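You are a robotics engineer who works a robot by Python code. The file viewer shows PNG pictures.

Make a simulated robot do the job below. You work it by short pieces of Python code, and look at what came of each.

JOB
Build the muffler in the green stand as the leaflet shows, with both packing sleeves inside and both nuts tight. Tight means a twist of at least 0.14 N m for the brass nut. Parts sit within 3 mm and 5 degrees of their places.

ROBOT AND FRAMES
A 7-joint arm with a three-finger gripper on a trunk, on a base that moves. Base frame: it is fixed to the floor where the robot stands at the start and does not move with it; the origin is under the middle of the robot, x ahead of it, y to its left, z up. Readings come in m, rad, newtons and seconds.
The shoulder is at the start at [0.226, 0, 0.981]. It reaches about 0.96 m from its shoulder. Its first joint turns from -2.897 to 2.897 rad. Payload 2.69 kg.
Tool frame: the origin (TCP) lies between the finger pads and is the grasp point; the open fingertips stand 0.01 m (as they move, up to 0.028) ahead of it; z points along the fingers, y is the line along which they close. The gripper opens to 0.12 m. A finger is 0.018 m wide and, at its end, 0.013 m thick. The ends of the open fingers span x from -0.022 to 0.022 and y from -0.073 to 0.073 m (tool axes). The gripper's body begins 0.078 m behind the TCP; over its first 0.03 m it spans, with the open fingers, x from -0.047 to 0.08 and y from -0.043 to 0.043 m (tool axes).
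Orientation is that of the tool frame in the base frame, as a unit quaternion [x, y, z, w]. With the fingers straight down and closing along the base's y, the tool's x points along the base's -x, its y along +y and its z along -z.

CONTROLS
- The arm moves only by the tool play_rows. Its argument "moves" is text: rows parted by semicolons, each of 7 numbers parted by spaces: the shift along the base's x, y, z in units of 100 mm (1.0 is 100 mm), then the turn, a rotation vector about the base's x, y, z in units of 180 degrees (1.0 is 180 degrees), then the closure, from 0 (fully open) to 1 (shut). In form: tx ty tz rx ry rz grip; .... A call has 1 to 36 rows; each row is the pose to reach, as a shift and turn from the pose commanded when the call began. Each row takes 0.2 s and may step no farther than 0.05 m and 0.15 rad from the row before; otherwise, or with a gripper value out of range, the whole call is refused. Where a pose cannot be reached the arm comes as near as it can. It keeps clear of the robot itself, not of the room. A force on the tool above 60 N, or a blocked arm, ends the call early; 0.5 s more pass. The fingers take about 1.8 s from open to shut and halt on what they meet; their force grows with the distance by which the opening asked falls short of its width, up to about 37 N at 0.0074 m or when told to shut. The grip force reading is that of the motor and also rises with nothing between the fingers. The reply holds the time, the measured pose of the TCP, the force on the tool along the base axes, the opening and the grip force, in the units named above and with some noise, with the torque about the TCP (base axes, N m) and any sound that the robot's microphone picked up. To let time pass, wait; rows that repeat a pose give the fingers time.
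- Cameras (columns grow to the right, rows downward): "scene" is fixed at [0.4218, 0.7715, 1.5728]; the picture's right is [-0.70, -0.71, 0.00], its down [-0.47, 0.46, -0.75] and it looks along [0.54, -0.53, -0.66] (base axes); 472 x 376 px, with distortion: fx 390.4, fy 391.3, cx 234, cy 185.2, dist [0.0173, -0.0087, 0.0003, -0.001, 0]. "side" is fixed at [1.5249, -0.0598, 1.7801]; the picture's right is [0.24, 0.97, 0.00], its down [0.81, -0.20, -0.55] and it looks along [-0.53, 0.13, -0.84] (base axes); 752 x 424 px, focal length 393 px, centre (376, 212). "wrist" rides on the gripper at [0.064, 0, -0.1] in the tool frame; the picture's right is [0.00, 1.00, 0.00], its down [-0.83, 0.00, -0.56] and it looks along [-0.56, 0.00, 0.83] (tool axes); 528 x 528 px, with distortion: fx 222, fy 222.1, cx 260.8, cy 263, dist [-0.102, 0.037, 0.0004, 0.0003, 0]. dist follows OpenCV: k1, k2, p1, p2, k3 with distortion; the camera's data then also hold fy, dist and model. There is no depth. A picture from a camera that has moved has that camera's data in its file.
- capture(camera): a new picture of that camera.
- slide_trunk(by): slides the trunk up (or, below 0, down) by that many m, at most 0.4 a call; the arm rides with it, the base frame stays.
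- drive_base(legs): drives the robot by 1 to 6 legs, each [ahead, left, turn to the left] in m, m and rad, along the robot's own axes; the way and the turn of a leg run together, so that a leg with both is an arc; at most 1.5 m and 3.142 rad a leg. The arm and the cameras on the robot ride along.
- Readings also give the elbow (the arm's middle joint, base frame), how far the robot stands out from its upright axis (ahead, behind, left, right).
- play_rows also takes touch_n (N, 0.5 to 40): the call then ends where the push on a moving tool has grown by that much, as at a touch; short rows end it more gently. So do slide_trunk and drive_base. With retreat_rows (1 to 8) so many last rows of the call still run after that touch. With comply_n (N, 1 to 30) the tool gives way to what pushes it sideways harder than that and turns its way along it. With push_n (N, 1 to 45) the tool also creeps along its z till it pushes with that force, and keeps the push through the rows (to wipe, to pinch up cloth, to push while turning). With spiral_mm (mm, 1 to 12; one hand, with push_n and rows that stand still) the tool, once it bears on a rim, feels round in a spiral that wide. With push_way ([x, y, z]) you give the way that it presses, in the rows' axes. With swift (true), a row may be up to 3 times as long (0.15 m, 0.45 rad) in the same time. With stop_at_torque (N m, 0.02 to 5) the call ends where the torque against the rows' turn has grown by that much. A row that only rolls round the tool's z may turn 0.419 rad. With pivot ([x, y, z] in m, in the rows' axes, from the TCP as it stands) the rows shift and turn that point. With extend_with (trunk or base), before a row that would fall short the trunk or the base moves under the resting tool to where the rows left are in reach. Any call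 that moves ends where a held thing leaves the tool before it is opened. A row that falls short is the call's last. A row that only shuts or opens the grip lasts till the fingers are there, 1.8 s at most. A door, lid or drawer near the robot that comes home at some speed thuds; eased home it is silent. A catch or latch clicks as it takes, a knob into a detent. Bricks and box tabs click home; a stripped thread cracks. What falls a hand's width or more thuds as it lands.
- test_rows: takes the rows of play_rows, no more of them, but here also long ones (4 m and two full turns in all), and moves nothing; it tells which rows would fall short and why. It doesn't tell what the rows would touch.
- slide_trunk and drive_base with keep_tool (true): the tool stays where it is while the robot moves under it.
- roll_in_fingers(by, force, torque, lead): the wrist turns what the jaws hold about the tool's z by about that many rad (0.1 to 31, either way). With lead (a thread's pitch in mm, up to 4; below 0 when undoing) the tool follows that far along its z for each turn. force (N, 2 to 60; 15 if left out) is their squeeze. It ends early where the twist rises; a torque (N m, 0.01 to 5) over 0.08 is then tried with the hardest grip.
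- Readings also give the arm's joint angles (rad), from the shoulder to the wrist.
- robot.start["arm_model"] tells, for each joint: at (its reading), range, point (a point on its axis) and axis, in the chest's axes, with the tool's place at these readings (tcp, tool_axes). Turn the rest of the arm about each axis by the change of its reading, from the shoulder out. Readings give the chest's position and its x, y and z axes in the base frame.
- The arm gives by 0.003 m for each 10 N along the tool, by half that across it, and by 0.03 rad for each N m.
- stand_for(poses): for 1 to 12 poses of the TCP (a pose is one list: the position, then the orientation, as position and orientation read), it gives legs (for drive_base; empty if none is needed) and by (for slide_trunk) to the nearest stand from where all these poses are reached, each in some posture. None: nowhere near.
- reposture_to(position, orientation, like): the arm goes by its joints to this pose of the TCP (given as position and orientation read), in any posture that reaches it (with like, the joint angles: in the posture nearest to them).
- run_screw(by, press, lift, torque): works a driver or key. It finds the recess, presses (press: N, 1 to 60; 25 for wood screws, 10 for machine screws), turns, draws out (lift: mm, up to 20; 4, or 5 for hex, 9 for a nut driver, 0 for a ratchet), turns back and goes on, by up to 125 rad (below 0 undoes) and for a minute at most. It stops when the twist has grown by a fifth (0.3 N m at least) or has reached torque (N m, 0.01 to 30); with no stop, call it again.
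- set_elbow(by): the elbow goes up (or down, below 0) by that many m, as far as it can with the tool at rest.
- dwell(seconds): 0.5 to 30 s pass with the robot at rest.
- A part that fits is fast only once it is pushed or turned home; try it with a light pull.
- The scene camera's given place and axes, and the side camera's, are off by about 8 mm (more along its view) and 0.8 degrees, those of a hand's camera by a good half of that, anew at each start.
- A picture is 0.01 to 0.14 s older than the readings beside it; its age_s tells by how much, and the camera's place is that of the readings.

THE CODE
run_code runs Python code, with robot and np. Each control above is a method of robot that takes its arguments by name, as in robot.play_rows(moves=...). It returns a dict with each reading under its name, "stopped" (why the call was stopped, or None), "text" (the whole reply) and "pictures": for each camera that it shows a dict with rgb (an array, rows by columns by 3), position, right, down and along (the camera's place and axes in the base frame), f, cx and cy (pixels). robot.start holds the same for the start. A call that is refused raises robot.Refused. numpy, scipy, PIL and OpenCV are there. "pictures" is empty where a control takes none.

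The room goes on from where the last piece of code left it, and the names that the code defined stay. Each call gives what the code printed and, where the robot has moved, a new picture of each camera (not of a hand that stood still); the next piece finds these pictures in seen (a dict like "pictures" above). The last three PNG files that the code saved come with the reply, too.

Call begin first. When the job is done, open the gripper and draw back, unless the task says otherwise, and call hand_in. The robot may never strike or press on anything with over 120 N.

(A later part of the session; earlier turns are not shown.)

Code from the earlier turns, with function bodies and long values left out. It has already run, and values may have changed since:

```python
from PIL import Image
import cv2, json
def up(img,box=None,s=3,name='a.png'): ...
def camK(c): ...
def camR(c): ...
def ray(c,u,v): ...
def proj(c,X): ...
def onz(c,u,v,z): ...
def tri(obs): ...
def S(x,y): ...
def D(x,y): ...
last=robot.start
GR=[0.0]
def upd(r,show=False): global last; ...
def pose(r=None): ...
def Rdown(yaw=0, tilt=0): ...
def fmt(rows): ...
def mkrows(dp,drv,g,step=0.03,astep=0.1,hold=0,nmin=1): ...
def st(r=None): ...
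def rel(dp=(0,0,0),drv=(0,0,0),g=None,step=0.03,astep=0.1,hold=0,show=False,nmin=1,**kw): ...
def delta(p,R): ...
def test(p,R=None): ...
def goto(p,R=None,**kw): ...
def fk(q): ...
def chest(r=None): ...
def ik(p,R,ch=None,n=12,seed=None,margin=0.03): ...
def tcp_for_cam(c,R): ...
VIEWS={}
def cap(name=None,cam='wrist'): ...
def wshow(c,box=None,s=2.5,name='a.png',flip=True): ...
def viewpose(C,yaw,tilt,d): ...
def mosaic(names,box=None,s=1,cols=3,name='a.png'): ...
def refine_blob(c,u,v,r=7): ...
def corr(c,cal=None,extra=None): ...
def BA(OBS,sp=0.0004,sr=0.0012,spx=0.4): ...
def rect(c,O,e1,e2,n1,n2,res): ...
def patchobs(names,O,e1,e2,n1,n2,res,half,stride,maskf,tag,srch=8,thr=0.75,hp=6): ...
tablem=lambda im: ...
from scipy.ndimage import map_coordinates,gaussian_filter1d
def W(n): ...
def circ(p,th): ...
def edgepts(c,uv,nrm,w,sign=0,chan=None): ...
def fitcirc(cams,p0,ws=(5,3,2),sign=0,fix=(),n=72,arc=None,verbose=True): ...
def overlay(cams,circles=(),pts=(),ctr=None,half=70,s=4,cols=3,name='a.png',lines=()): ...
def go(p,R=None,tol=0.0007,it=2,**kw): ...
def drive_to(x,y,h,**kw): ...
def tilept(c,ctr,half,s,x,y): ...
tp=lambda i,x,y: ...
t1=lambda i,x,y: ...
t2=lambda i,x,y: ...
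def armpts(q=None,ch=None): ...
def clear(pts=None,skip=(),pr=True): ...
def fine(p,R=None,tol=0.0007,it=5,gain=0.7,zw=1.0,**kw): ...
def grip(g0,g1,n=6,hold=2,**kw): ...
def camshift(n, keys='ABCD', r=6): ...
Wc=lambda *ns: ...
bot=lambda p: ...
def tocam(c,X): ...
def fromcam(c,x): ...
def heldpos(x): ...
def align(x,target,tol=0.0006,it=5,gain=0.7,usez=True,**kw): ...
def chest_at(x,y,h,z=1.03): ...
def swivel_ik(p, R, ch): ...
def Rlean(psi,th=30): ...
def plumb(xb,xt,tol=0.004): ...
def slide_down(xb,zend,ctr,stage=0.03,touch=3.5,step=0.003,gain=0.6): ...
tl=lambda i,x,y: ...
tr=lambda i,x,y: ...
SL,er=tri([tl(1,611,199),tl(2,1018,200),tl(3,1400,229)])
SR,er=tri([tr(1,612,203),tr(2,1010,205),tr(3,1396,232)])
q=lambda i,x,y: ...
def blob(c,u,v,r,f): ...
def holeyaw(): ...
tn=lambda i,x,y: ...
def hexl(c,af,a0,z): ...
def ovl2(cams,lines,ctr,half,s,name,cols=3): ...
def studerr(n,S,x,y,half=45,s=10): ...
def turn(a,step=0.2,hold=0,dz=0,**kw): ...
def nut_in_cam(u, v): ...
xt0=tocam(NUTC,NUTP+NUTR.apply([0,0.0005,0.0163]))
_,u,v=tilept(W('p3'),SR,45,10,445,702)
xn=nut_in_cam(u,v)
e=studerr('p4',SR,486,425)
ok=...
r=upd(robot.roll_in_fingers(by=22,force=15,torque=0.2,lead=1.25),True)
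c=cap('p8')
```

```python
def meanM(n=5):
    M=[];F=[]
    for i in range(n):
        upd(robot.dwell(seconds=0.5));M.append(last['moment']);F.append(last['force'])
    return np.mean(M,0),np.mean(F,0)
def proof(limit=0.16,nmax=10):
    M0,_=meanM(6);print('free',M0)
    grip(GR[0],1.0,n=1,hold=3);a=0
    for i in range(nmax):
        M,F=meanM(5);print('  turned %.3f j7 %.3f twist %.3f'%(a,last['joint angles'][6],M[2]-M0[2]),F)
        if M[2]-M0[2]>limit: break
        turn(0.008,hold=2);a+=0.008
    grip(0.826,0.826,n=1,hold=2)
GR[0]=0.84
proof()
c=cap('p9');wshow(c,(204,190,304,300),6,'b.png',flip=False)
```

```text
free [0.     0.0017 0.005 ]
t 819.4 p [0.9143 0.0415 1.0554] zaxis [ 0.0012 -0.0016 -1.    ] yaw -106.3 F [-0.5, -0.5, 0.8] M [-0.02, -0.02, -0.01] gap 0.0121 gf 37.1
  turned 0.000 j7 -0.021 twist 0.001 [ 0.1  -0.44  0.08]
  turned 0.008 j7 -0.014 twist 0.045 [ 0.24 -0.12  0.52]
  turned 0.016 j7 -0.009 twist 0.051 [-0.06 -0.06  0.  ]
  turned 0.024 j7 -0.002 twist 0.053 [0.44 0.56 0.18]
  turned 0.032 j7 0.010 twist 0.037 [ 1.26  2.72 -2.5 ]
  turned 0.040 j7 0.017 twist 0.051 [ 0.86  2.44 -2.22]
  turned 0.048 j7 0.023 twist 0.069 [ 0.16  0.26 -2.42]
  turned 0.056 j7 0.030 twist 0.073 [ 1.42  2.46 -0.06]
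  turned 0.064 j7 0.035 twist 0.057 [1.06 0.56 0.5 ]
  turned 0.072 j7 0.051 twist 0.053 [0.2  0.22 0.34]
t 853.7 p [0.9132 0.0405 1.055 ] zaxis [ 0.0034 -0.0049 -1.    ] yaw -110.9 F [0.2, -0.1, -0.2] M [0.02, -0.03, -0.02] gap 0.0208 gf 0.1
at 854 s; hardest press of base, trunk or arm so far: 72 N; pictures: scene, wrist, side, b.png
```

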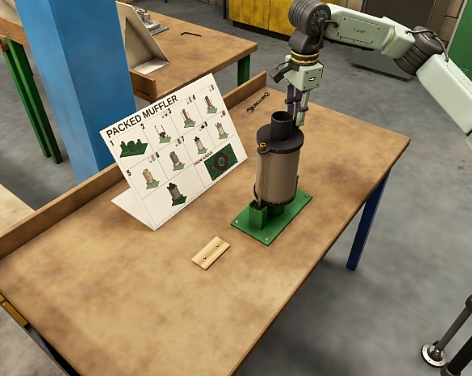

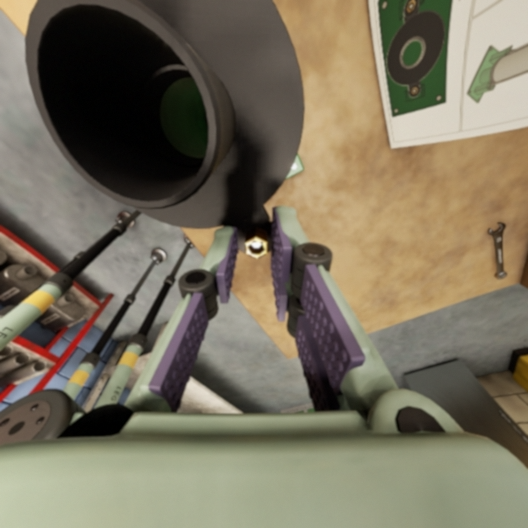

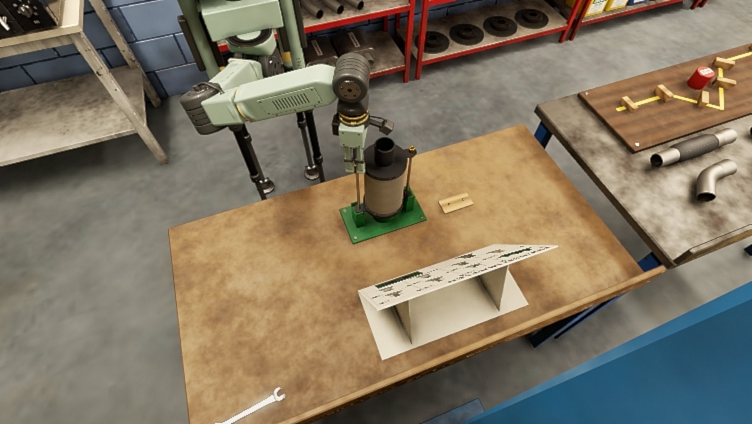

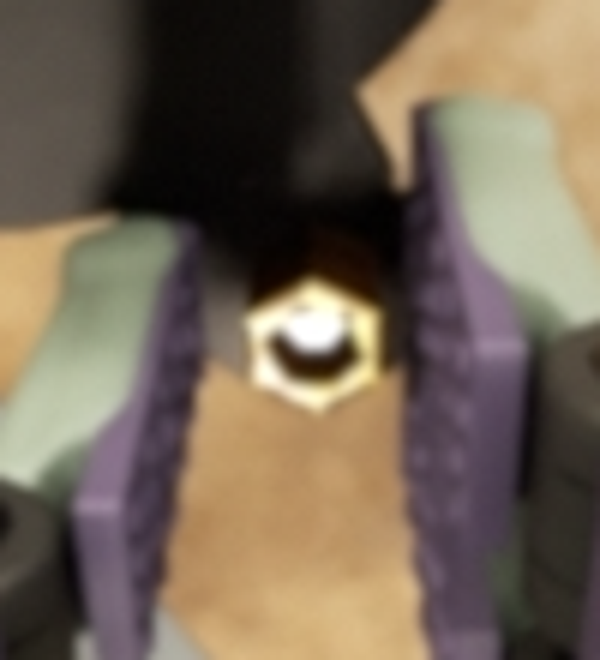

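```python
grip(0.826,1.0,n=1,hold=3);a=0
for i in range(8):
    r=turn(0.06,step=0.02,stop_at_torque=0.18);a+=0.06
    m1=r['moment'][2];s=r['stopped'];ms=[]
    for k in range(3):
        upd(robot.dwell(seconds=0.5));ms.append(last['moment'][2])
    print('turned %.2f j7 %.3f twist'%(a,last['joint angles'][6]),m1,ms,'gap',last['finger_gap'],last['force'])
    if s or np.mean(ms)>0.16: break
c=cap('p10');wshow(c,(204,190,304,300),6,'b.png',flip=False)
```

```text
t 855.3 p [0.9135 0.0406 1.0547] zaxis [ 0.0045 -0.0066 -1.    ] yaw -110.9 F [0.7, 0.8, 0.5] M [-0.04, 0.02, 0.08] gap 0.012 gf 36.8
turned 0.06 j7 0.112 twist 0.11 [0.1, 0.07, 0.02] gap 0.012 [1.3, 2.7, 0.2]
STOPPED: stopped in row 3: the torque grew by the amount asked; the commanded pose is now the measured one
turned 0.12 j7 0.133 twist -0.09 [-0.03, 0.01, -0.02] gap 0.0118 [0.3, -0.2, -0.2]
at 861 s; hardest press of base, trunk or arm so far: 72 N; pictures: scene, wrist, side, b.png
```

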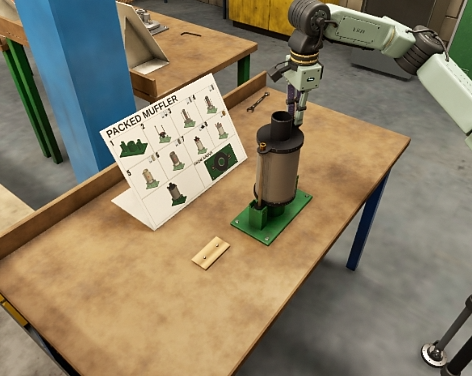

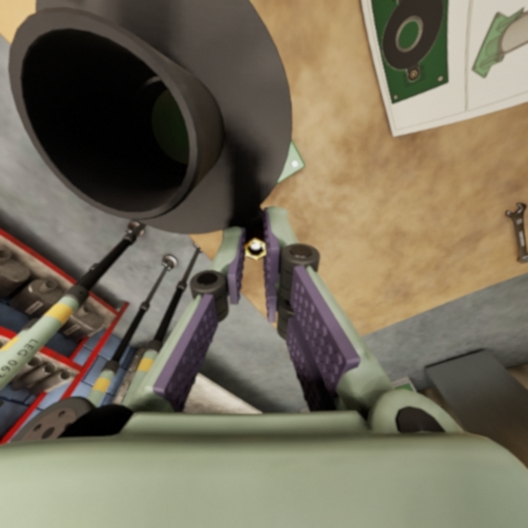

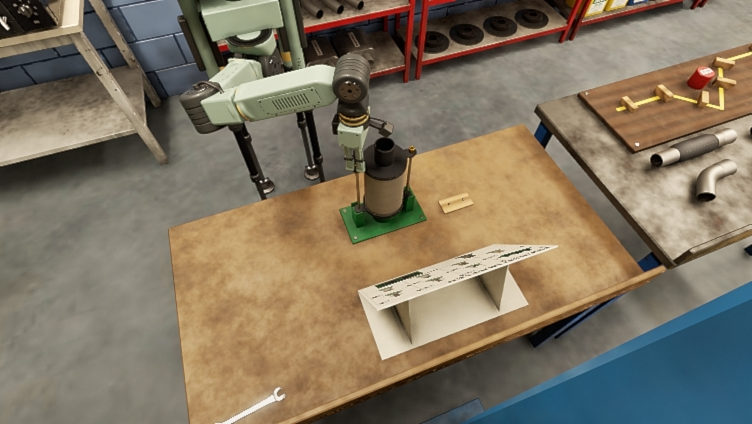

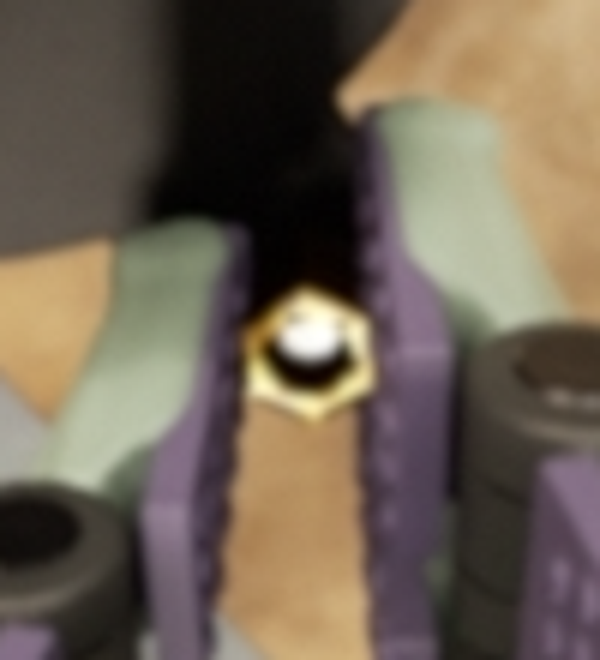

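```python
def sounds(r):
    s=[l for l in r['text'].split('\n') if 'sound' in l.lower() or 'crack' in l.lower()]
    if s: print('SOUND',s)
j0=last['joint angles'][6]
r=turn(0.06,step=0.002,stop_at_torque=0.15);sounds(r);print('0.01 rad/s: j7 moved %.3f'%(r['joint angles'][6]-j0),r['moment'],r['stopped'])
M,F=meanM(4);print(M)
r=turn(0.02,step=0.01);sounds(r);ms=[r['moment'][2]]
for k in range(16):
    upd(robot.dwell(seconds=0.5));ms.append(last['moment'][2])
print(ms,last['joint angles'][6])
```

```text
STOPPED: stopped in row 4: the torque grew by the amount asked; the commanded pose is now the measured one
0.01 rad/s: j7 moved 0.001 [0.03, 0.02, 0.02] stopped in row 4: the torque grew by the amount asked; the commanded pose is now the measured one
[-0.015   0.02    0.0225]
[0.15, 0.11, 0.06, 0.05, 0.04, 0.08, 0.04, 0.07, 0.11, 0.04, 0.04, 0.05, 0.02, 0.07, 0.05, 0.1, 0.09] 0.15
at 873 s; hardest press of base, trunk or arm so far: 72 N; pictures: scene, wrist, side
```

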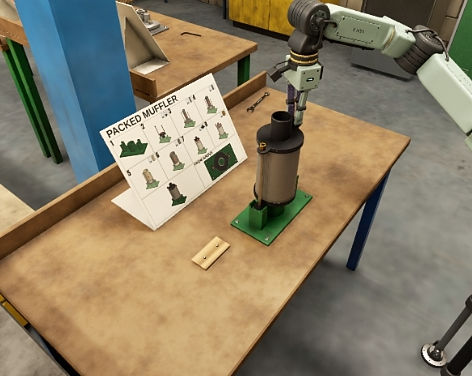

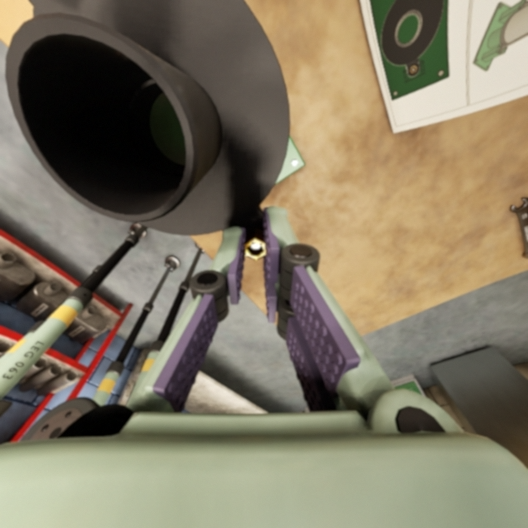

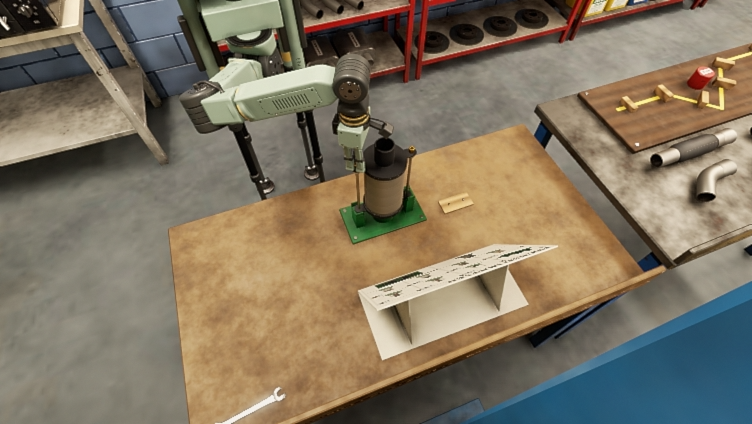

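```python
grip(0.826,0.826,n=1,hold=2);cap('p11')
def hexang(n,S,z=1.038):
    c=W(n);t=onz(c,255.0,247.0,z)
    im,_=rect(c,t+np.array([0.015,0.015,0]),np.array([0,-1.,0]),np.array([-1.,0,0]),300,300,0.0001)
    f=im.astype(float);m=((f[...,0]>185)&(f[...,1]>150)).astype(np.uint8)
    return im
ims=[hexang(n,SR) for n in ('p8','p9','p10','p11')]
for n in ('p8','p9','p10','p11'):
    c=W(n);print(n,np.degrees(np.arctan2(c['right'][1],c['right'][0])))
Image.fromarray(np.hstack(ims)).resize((1600,400),Image.BICUBIC).save('a.png')
```

```text
t 874.6 p [0.9142 0.0429 1.0543] zaxis [-0.002  -0.0083 -1.    ] yaw -116.8 F [-0.5, -0.2, -0.1] M [-0.02, 0.03, -0.04] gap 0.0209 gf 0.0
p8 -16.413208900553887
p9 -20.972897864262627
p10 -25.623570183508804
p11 -26.687577644812606
at 875 s; hardest press of base, trunk or arm so far: 72 N; pictures: scene, wrist, side, a.png
```

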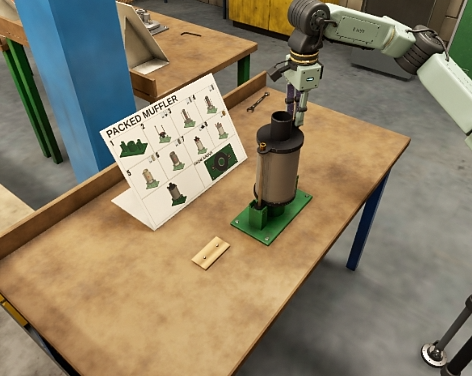

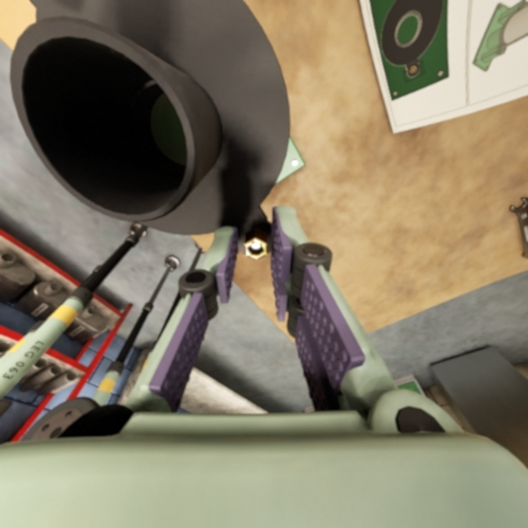

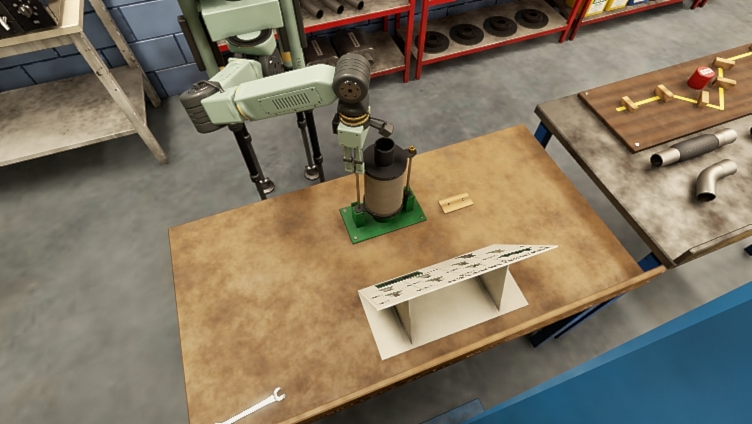

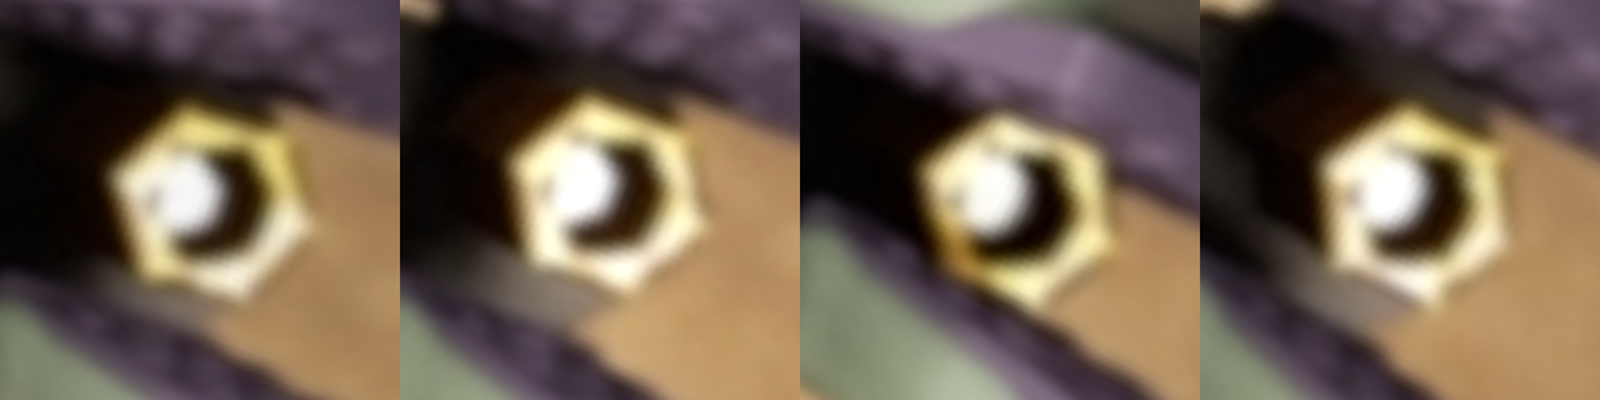

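```python
def hexfit(n,z=1.038,uv=(255.0,247.0),show=False):
    c=W(n);t=onz(c,*uv,z)
    im,_=rect(c,t+np.array([0.015,0.015,0]),np.array([0,-1.,0]),np.array([-1.,0,0]),300,300,0.0001)
    g=cv2.GaussianBlur(im.astype(np.float32)[...,:2].mean(2),(0,0),2)
    def score(p):
        cx,cy,a,r=p;s=0
        for k in range(6):
            n_=np.array([np.cos(a+k*np.pi/3),np.sin(a+k*np.pi/3)]);t_=np.array([-n_[1],n_[0]])
            P=np.array([cx,cy])+r*n_+np.linspace(-28,28,15)[:,None]*t_
            s+=(map_coordinates(g,(P-5*n_).T[::-1],order=1)-map_coordinates(g,(P+5*n_).T[::-1],order=1)).mean()
        return -s
    from scipy.optimize import minimize
    best=min((minimize(score,[155,150,a,68],method='Nelder-Mead',options=dict(initial_simplex=np.array([155,150,a,68])+np.vstack([np.zeros(4),np.diag([6,6,0.1,3])]))) for a in np.radians([0,15,30,45])),key=lambda o:o.fun)
    return round(float(np.degrees(best.x[2])%60),1),round(float(best.x[3]),1)
print([hexfit(n) for n in ('p8','p9','p10','p11')])
def snug(a,name,capT=0.33,step=0.02):
    grip(0.826,1.0,n=1,hold=3);j0=last['joint angles'][6];M0=last['moment'][2]
    r=turn(a,step=step,stop_at_torque=capT);sounds(r);ms=[r['moment'][2]]
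    for k in range(8):
        upd(robot.dwell(seconds=0.5));ms.append(last['moment'][2]);sounds(last)
    print('wrist turned %.1f deg'%np.degrees(last['joint angles'][6]-j0),'twist',ms,'rest %.3f'%np.mean(ms[3:]),'gap',last['finger_gap'])
    grip(0.826,0.826,n=1,hold=2);cap(name);print('hex',hexfit(name))
snug(0.14,'p12')
wshow(VIEWS['p12'],(204,190,304,300),6,'b.png',flip=False)
```

```text
[(44.5, 64.0), (49.4, 64.0), (51.2, 63.6), (54.1, 63.6)]
t 876.2 p [0.9142 0.0428 1.054 ] zaxis [-0.002  -0.0083 -1.    ] yaw -116.8 F [0.5, -0.5, -0.5] M [-0.02, -0.01, 0.02] gap 0.012 gf 37.1
wrist turned 7.7 deg twist [0.26, 0.12, 0.08, 0.08, 0.07, 0.09, 0.09, 0.08, 0.07] rest 0.080 gap 0.012
t 884.3 p [0.9142 0.0429 1.054 ] zaxis [-0.0008 -0.0072 -1.    ] yaw -124.7 F [-0.2, -0.1, -0.2] M [0.01, 0.01, 0.02] gap 0.0208 gf 0.0
hex (0.8, 64.3)
at 884 s; hardest press of base, trunk or arm so far: 72 N; pictures: scene, wrist, side, b.png
```

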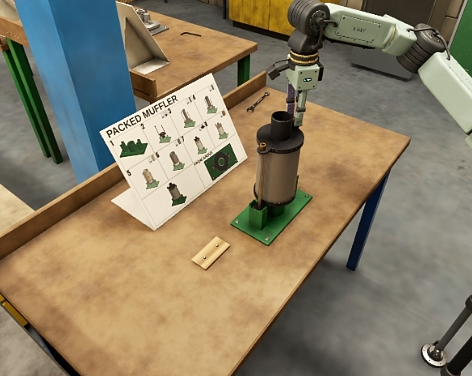

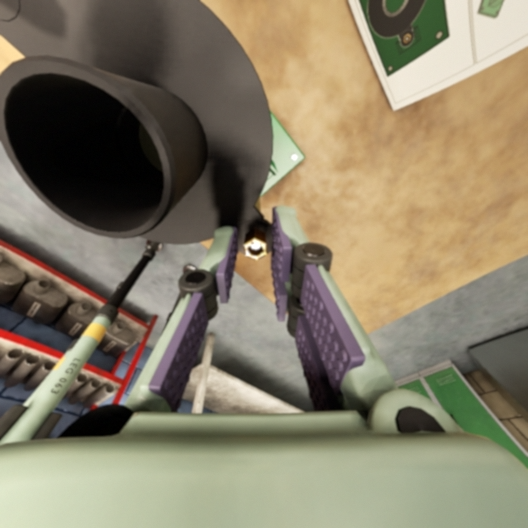

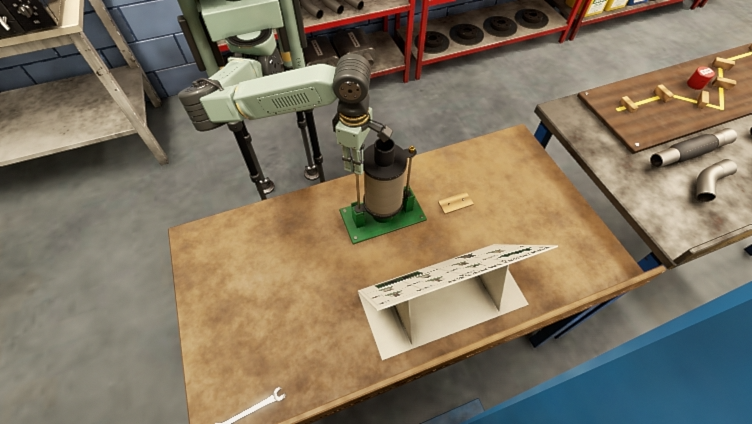

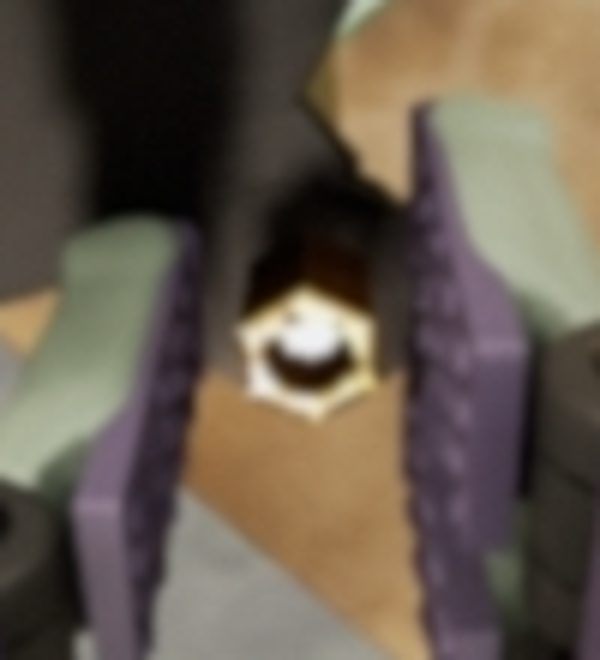

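```python
rel((0,0,0.035),step=0.005,touch_n=3)
Rq=Rdown(-104)
goto([0.985,0.08,1.095],Rq,step=0.02);goto([0.975,0.18,1.095],Rq,step=0.02)
goto([*SL[:2],1.085],Rq,step=0.015,hold=2);st();clear();print(last['joint angles'])
c=cap('q0');c=W('q0')
overlay([c],[np.array([*SL[:2],1.038,0.0075])],ctr=[*SL[:2],1.038],half=45,s=10)
```

```text
t 890.6 p [0.896  0.1867 1.0857] zaxis [-0.0009  0.0044 -1.    ] yaw -104.0 F [0.2, -0.4, -0.3] M [0.0, -0.01, 0.01] gap 0.0208 gf 0.0
  elbow [ 0.7841 -0.1279  1.1818] axis distance [('fore-pipe', np.float64(0.188)), ('fore-rodR', np.float64(0.219))]
[0.124, 1.979, -1.314, 1.204, -1.257, 1.934, -0.002]
at 891 s; hardest press of base, trunk or arm so far: 72 N; pictures: scene, wrist, side, a.png
```

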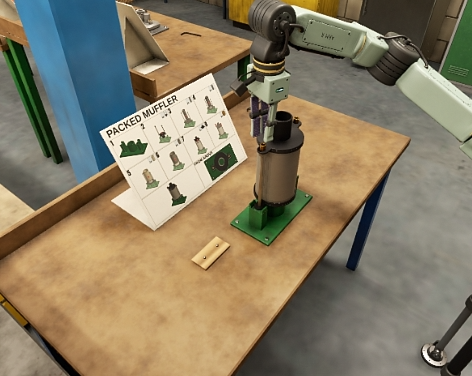

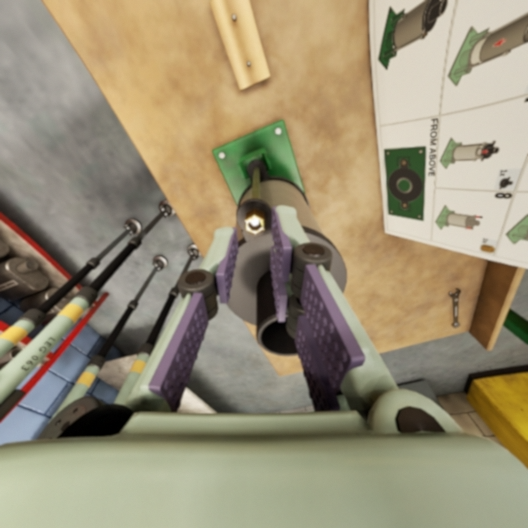

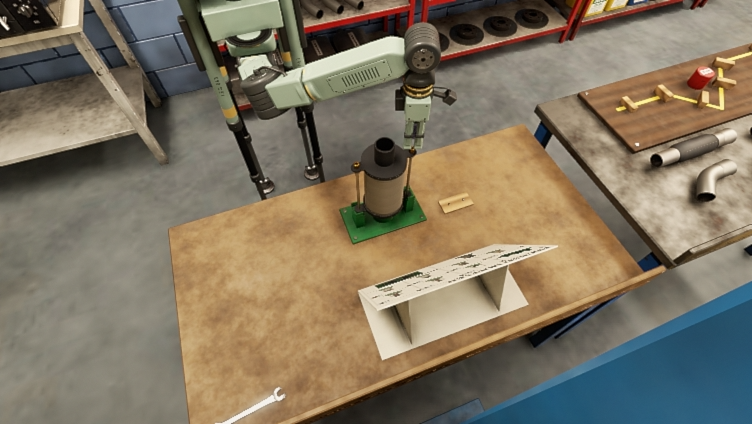

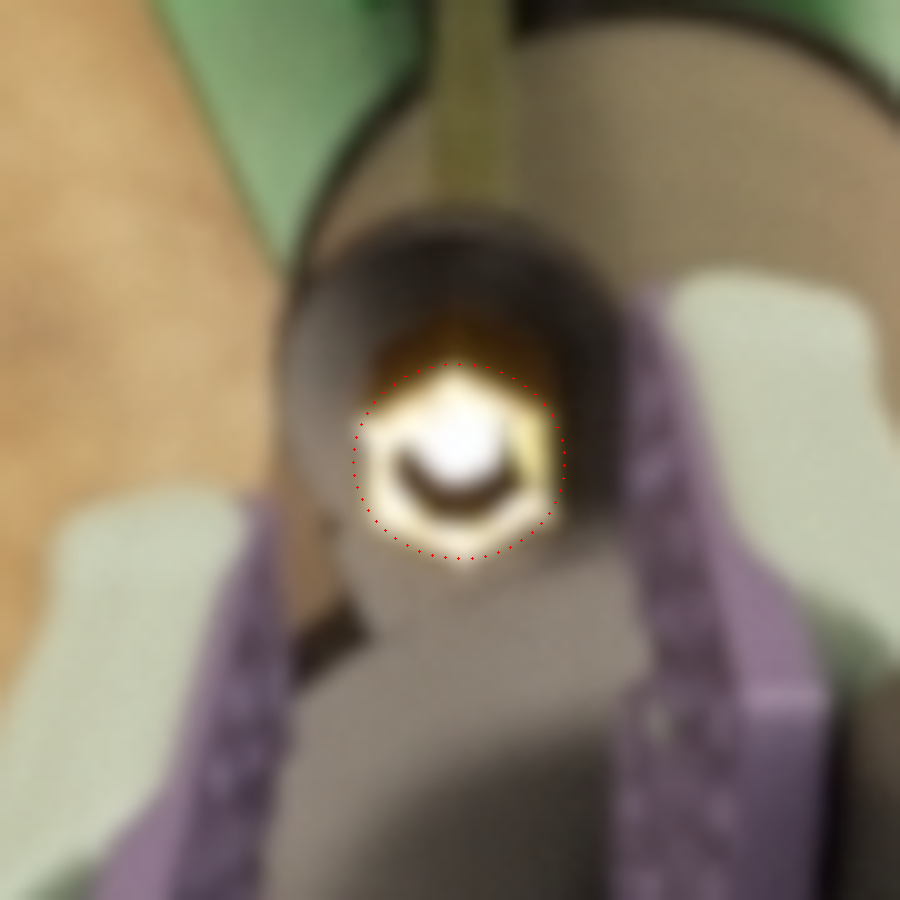

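```python
c=W('q0');_,u,v=tilept(c,[*SL[:2],1.038],45,10,460,469);X=onz(c,u,v,1.039)
e=X-fromcam(c,xt0);print(X,e)
r=rel((e[0],e[1],1.0555-pose()[0][2]),step=0.003,touch_n=2);st()
cap('q1');wshow(VIEWS['q1'],(204,190,304,300),6,'a.png',flip=False);print('hex',hexfit('q1'))
if not r['stopped']:
    grip(0.826,1.0,n=1,hold=3)
    for a,step in ((0.04,0.002),(0.06,0.006),(0.16,0.08)):
        j0=last['joint angles'][6]
        r=turn(a,step=step,stop_at_torque=0.36);sounds(r);ms=[r['moment'][2]]
        for k in range(6):
            upd(robot.dwell(seconds=0.5));ms.append(last['moment'][2]);sounds(last)
        cap('tmp')
        print('speed %.2f wrist turned %.1f deg'%(step/0.2,np.degrees(last['joint angles'][6]-j0)),'twist',ms,'hex',hexfit('tmp'),last['force'])
    grip(0.826,0.826,n=1,hold=2);cap('q2');print('hex',hexfit('q2'))
    wshow(VIEWS['q2'],(204,190,304,300),6,'b.png',flip=False)
```

```text
[0.8982 0.188  1.039 ] [-0.0006 -0.001  -0.0309]
t 893.2 p [0.8976 0.1872 1.0544] zaxis [-0.0021  0.006  -1.    ] yaw -104.0 F [-0.1, 0.1, -0.4] M [0.0, 0.02, -0.02] gap 0.0208 gf 0.0
hex (41.9, 64.4)
t 894.8 p [0.8975 0.1882 1.054 ] zaxis [-0.0021  0.006  -1.    ] yaw -104.0 F [1.6, 0.7, -0.5] M [-0.01, 0.04, -0.08] gap 0.0132 gf 36.9
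speed 0.01 wrist turned 2.3 deg twist [0.12, 0.04, 0.05, 0.02, 0.0, 0.01, -0.01] hex (40.6, 65.0) [-0.1, 0.1, 2.2]
speed 0.03 wrist turned 3.4 deg twist [0.11, 0.06, 0.04, 0.0, 0.03, 0.01, 0.0] hex (41.6, 64.7) [0.1, -0.4, -0.1]
speed 0.40 wrist turned 9.0 deg twist [0.09, 0.07, 0.07, -0.01, 0.01, 0.02, 0.01] hex (40.5, 64.8) [1.0, 5.1, 2.0]
t 912.3 p [0.8959 0.1872 1.0542] zaxis [ 0.0001  0.0117 -0.9999] yaw -118.8 F [0.2, 0.6, -0.1] M [0.0, 0.01, 0.01] gap 0.0207 gf 0.1
hex (41.0, 64.7)
at 912 s; hardest press of base, trunk or arm so far: 72 N; pictures: scene, wrist, side, a.png, b.png
```

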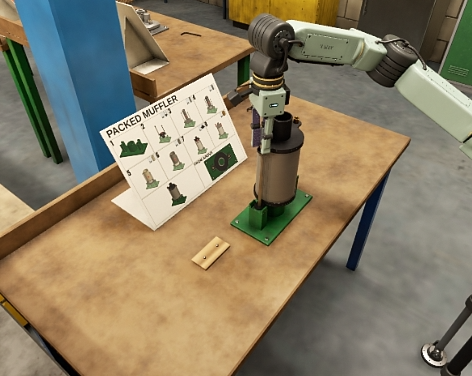

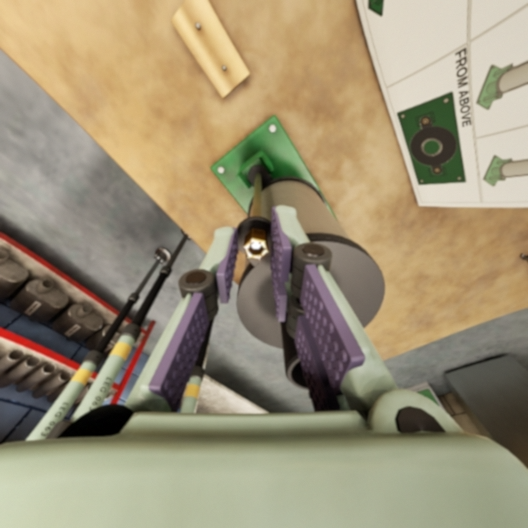

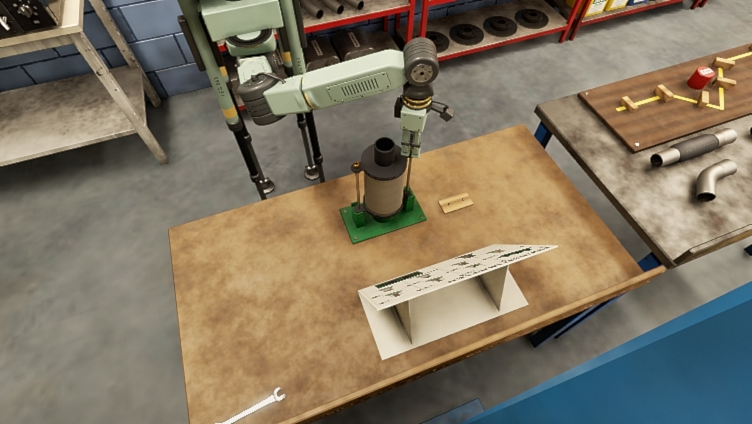

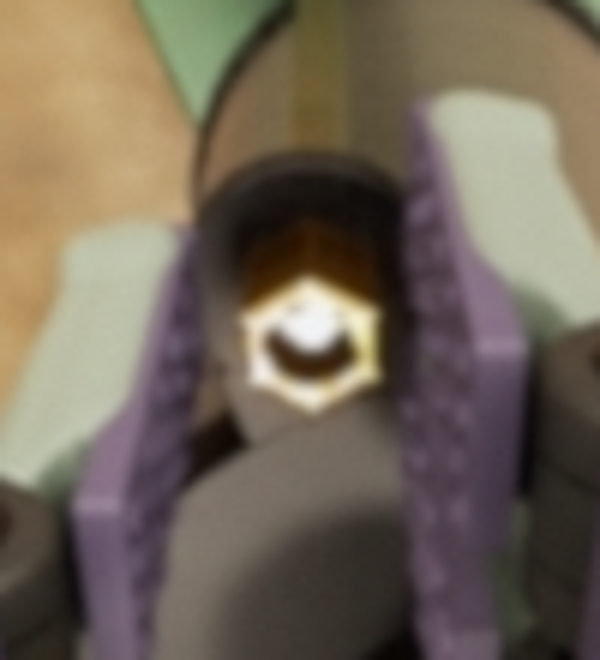

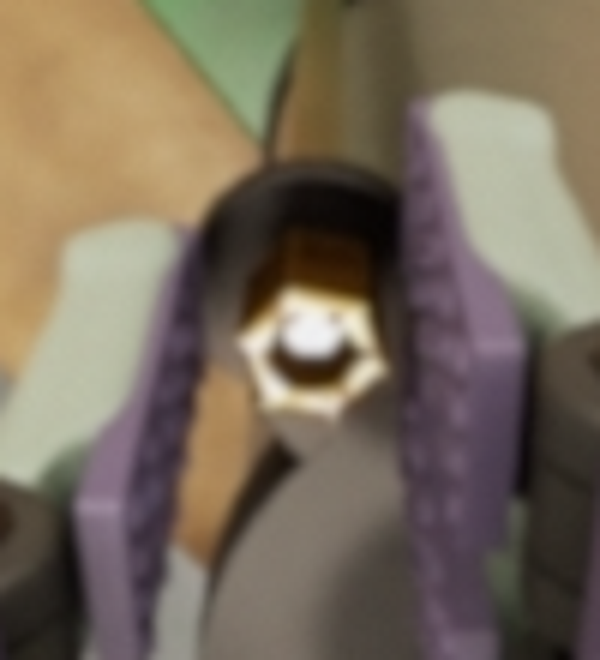

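```python
st()
```

```text
t 912.3 p [0.8959 0.1872 1.0542] zaxis [ 0.0001  0.0117 -0.9999] yaw -118.8 F [0.2, 0.6, -0.1] M [0.0, 0.01, 0.01] gap 0.0207 gf 0.1
at 912 s; hardest press of base, trunk or arm so far: 72 N; pictures: none, as the robot has not moved
```

```python
cap('l0');print(hexfit('l0'))
wshow(W('l0'),(160,150,360,350),4,'a.png')
print(last['joint angles'])
```

```text
(41.2, 64.7)
[0.157, 1.951, -1.351, 1.285, -1.25, 1.864, 0.283]
at 912 s; hardest press of base, trunk or arm so far: 72 N; pictures: a.png
```

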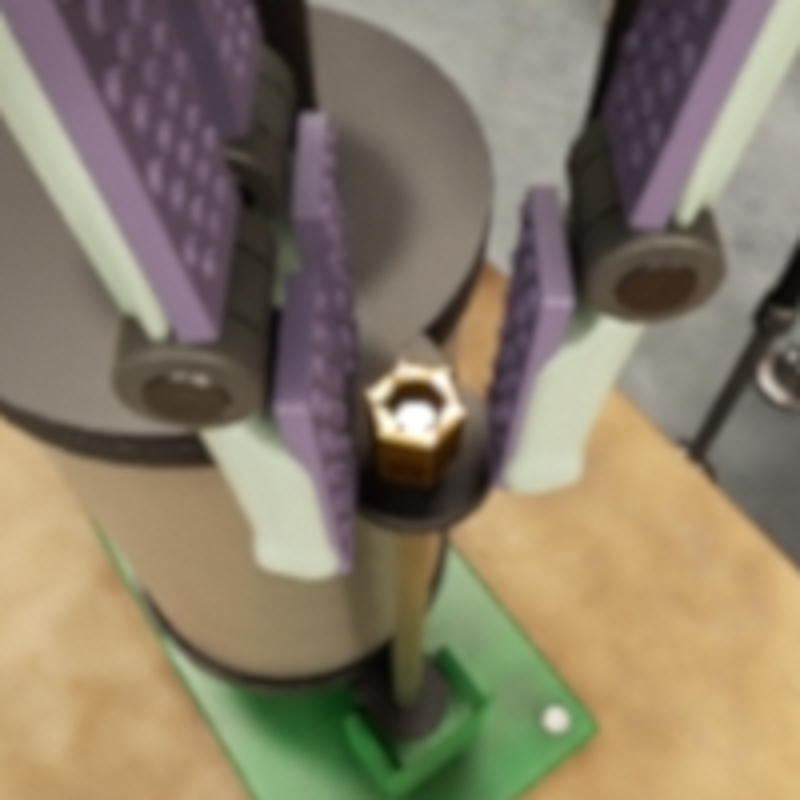

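```python
GR[0]=0.826
r=turn(-np.radians(15),step=0.1,hold=2);st()
cap('l1');print(hexfit('l1'))
wshow(W('l1'),(160,150,360,350),4,'a.png')
```

```text
t 913.4 p [0.8982 0.185  1.0532] zaxis [ 0.0016  0.0012 -1.    ] yaw -103.6 F [-0.6, -0.8, 0.1] M [-0.03, 0.02, 0.01] gap 0.0207 gf 0.1
(42.4, 64.8)
at 913 s; hardest press of base, trunk or arm so far: 72 N; pictures: scene, wrist, side, a.png
```

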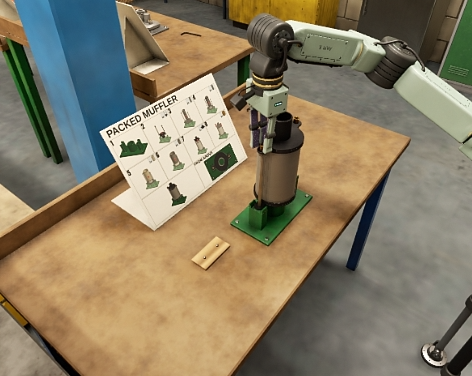

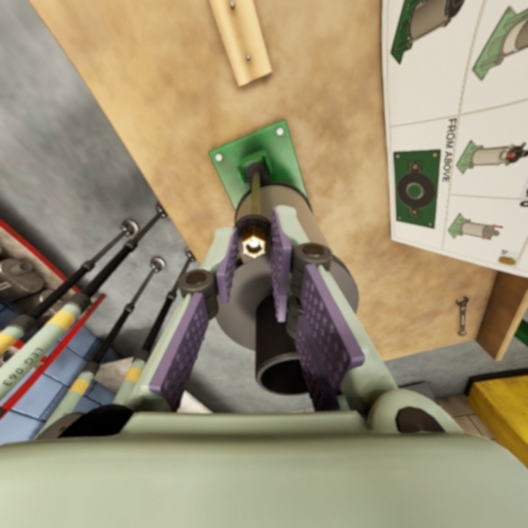

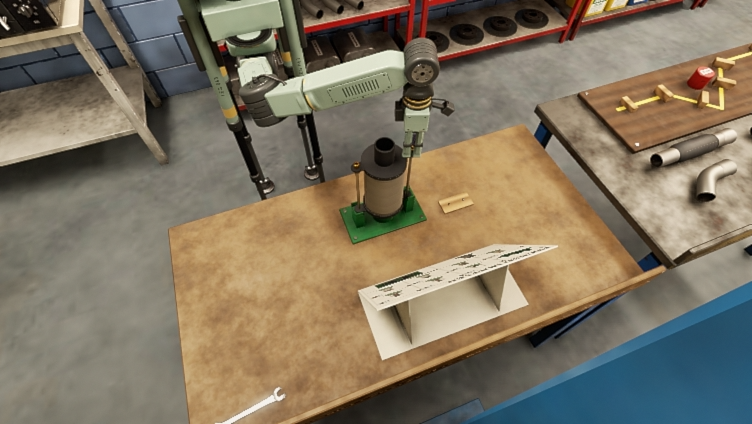

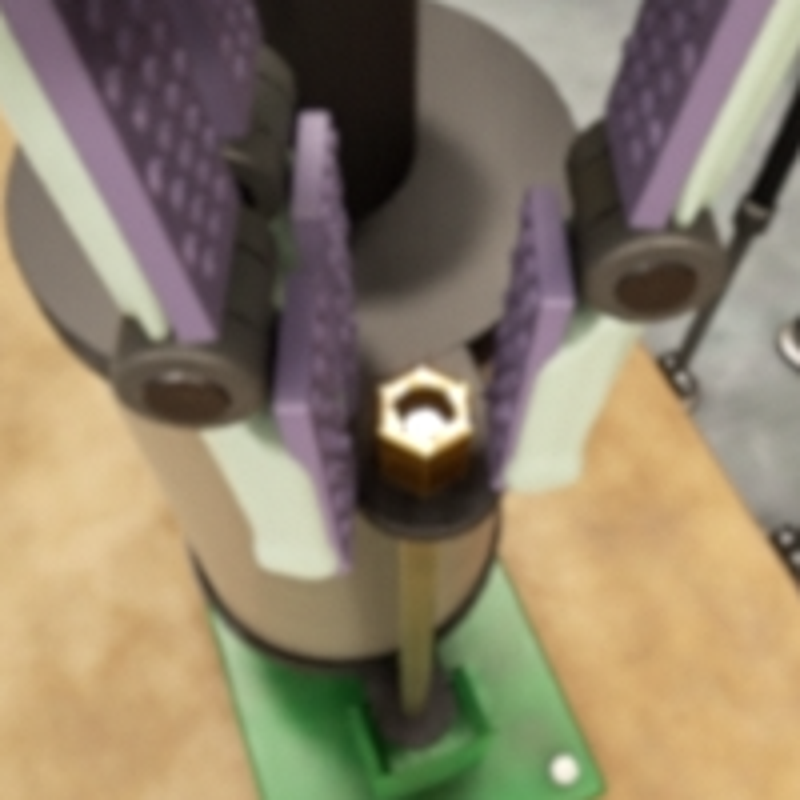

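```python
grip(0.826,1.0,n=1,hold=4)
j0=last['joint angles'][6];print('M0',meanM(3))
for k in range(3):
    r=turn(0.08,step=0.04,stop_at_torque=0.25);sounds(r);m0=r['moment'][2]
    ms=[]
    for i in range(3):
        upd(robot.dwell(seconds=0.5));ms.append(last['moment'][2]);sounds(last)
    print('wrist %.1f'%np.degrees(last['joint angles'][6]-j0),m0,ms,'gap',last['finger_gap'],last['force'])
    if r.get('stopped') or abs(m0)>0.24: break
cap('l2');wshow(W('l2'),(160,150,360,350),4,'a.png')
```

```text
t 915.2 p [0.898  0.1851 1.0531] zaxis [ 0.0016  0.0012 -1.    ] yaw -103.6 F [-0.8, -0.3, -0.3] M [-0.03, 0.01, -0.02] gap 0.0134 gf 37.2
M0 (array([-0.03  ,  0.0667,  0.0167]), array([-1.1333,  0.2   , -0.1667]))
wrist 4.2 0.15 [0.08, 0.03, 0.07] gap 0.0134 [-2.2, -1.2, -1.3]
wrist 9.0 0.14 [0.05, 0.03, 0.02] gap 0.0134 [-1.0, 0.9, 0.6]
wrist 13.7 0.1 [0.02, 0.01, 0.0] gap 0.0134 [-0.6, 4.7, 0.9]
at 923 s; hardest press of base, trunk or arm so far: 72 N; pictures: scene, wrist, side, a.png
```

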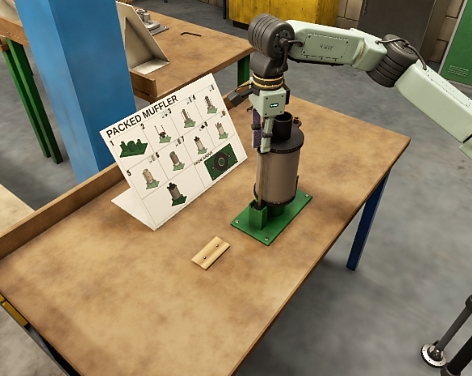

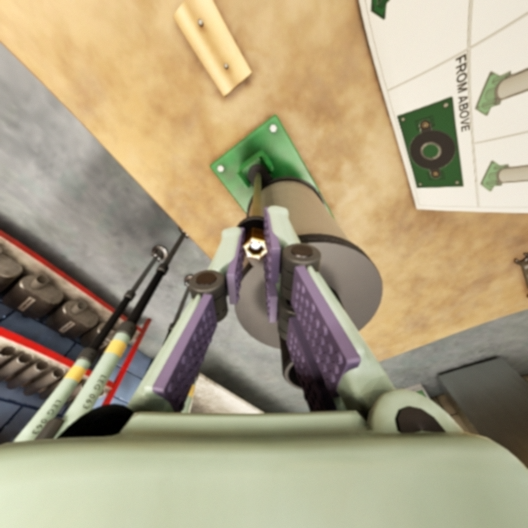

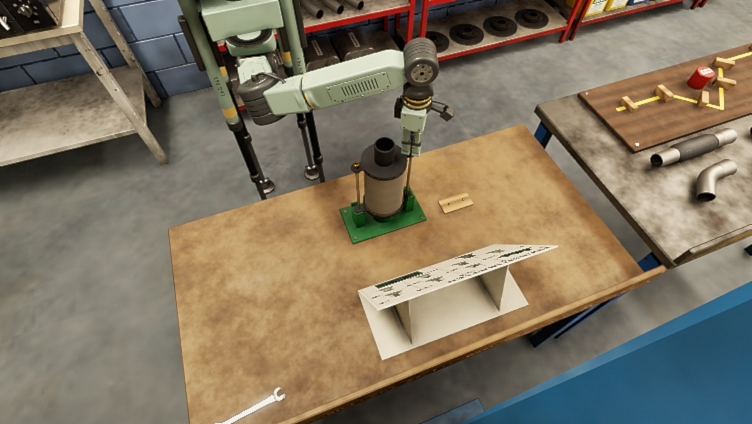

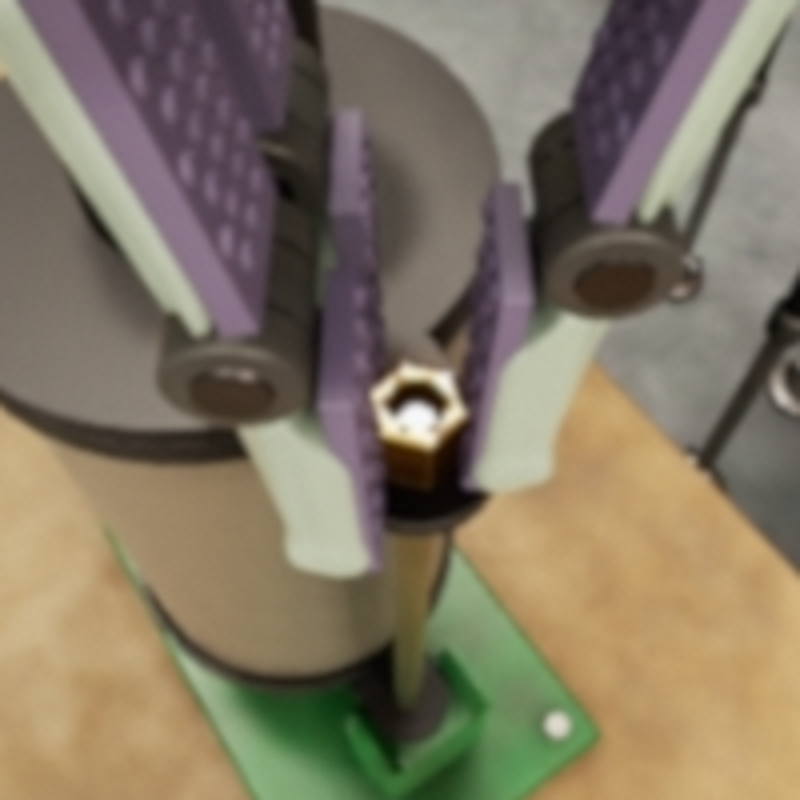

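```python
grip(0.826,0.826,n=1,hold=2)
r=turn(-np.radians(13.7),step=0.1,hold=2);st()
cap('l3');print(hexfit('l3'))
r=upd(robot.roll_in_fingers(by=0.6,force=30,torque=0.22,lead=1.25),show=True)
GR[0]=0.826
cap('l4');print(hexfit('l4'));wshow(W('l4'),(160,150,360,350),4,'a.png')
```

```text
t 925.1 p [0.8973 0.1887 1.0551] zaxis [-0.0007  0.0089 -1.    ] yaw -117.6 F [0.7, 0.4, -0.2] M [-0.02, -0.02, 0.0] gap 0.0208 gf 0.1
t 926.2 p [0.8971 0.1866 1.0558] zaxis [ 0.0035  0.0053 -1.    ] yaw -103.6 F [-1.0, 0.2, -0.4] M [0.0, -0.01, 0.0] gap 0.0208 gf 0.2
(42.1, 65.6)
t: 938.2
position: [0.8966, 0.1862, 1.0556]
orientation: [0.933, 0.359, -0.001, -0.001]
force: [-0.3, 0.4, -1.1]
mean force: [0.09, 0.76, 0.07]
moment: [-0.01, 0.01, 0.01]
finger_gap: 0.0188
grip_force: 0.1
joint angles: [0.159, 1.983, -1.391, 1.274, -1.211, 1.848, 0.602]
elbow: [0.7843, -0.1397, 1.1801]
trunk travel left (down, up): [-0.607, 0.006]
robot x, y, heading: [0.2327, -0.1966, 0.132]
stands out: [0.786, 0.306, 0.35, 0.306]
chest position: [0.3584, -0.1779, 1.0307]
chest axes: [[0.9912, 0.132, 0.0], [-0.132, 0.9912, 0.0], [0.0, 0.0, 1.0]]
hardest press of base, trunk or arm so far: 72 N
stops so far: 1
fingers rolled: 0.593
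strokes: 2
(4.3, 65.9)
at 938 s; hardest press of base, trunk or arm so far: 72 N; pictures: scene, wrist, side, a.png
```

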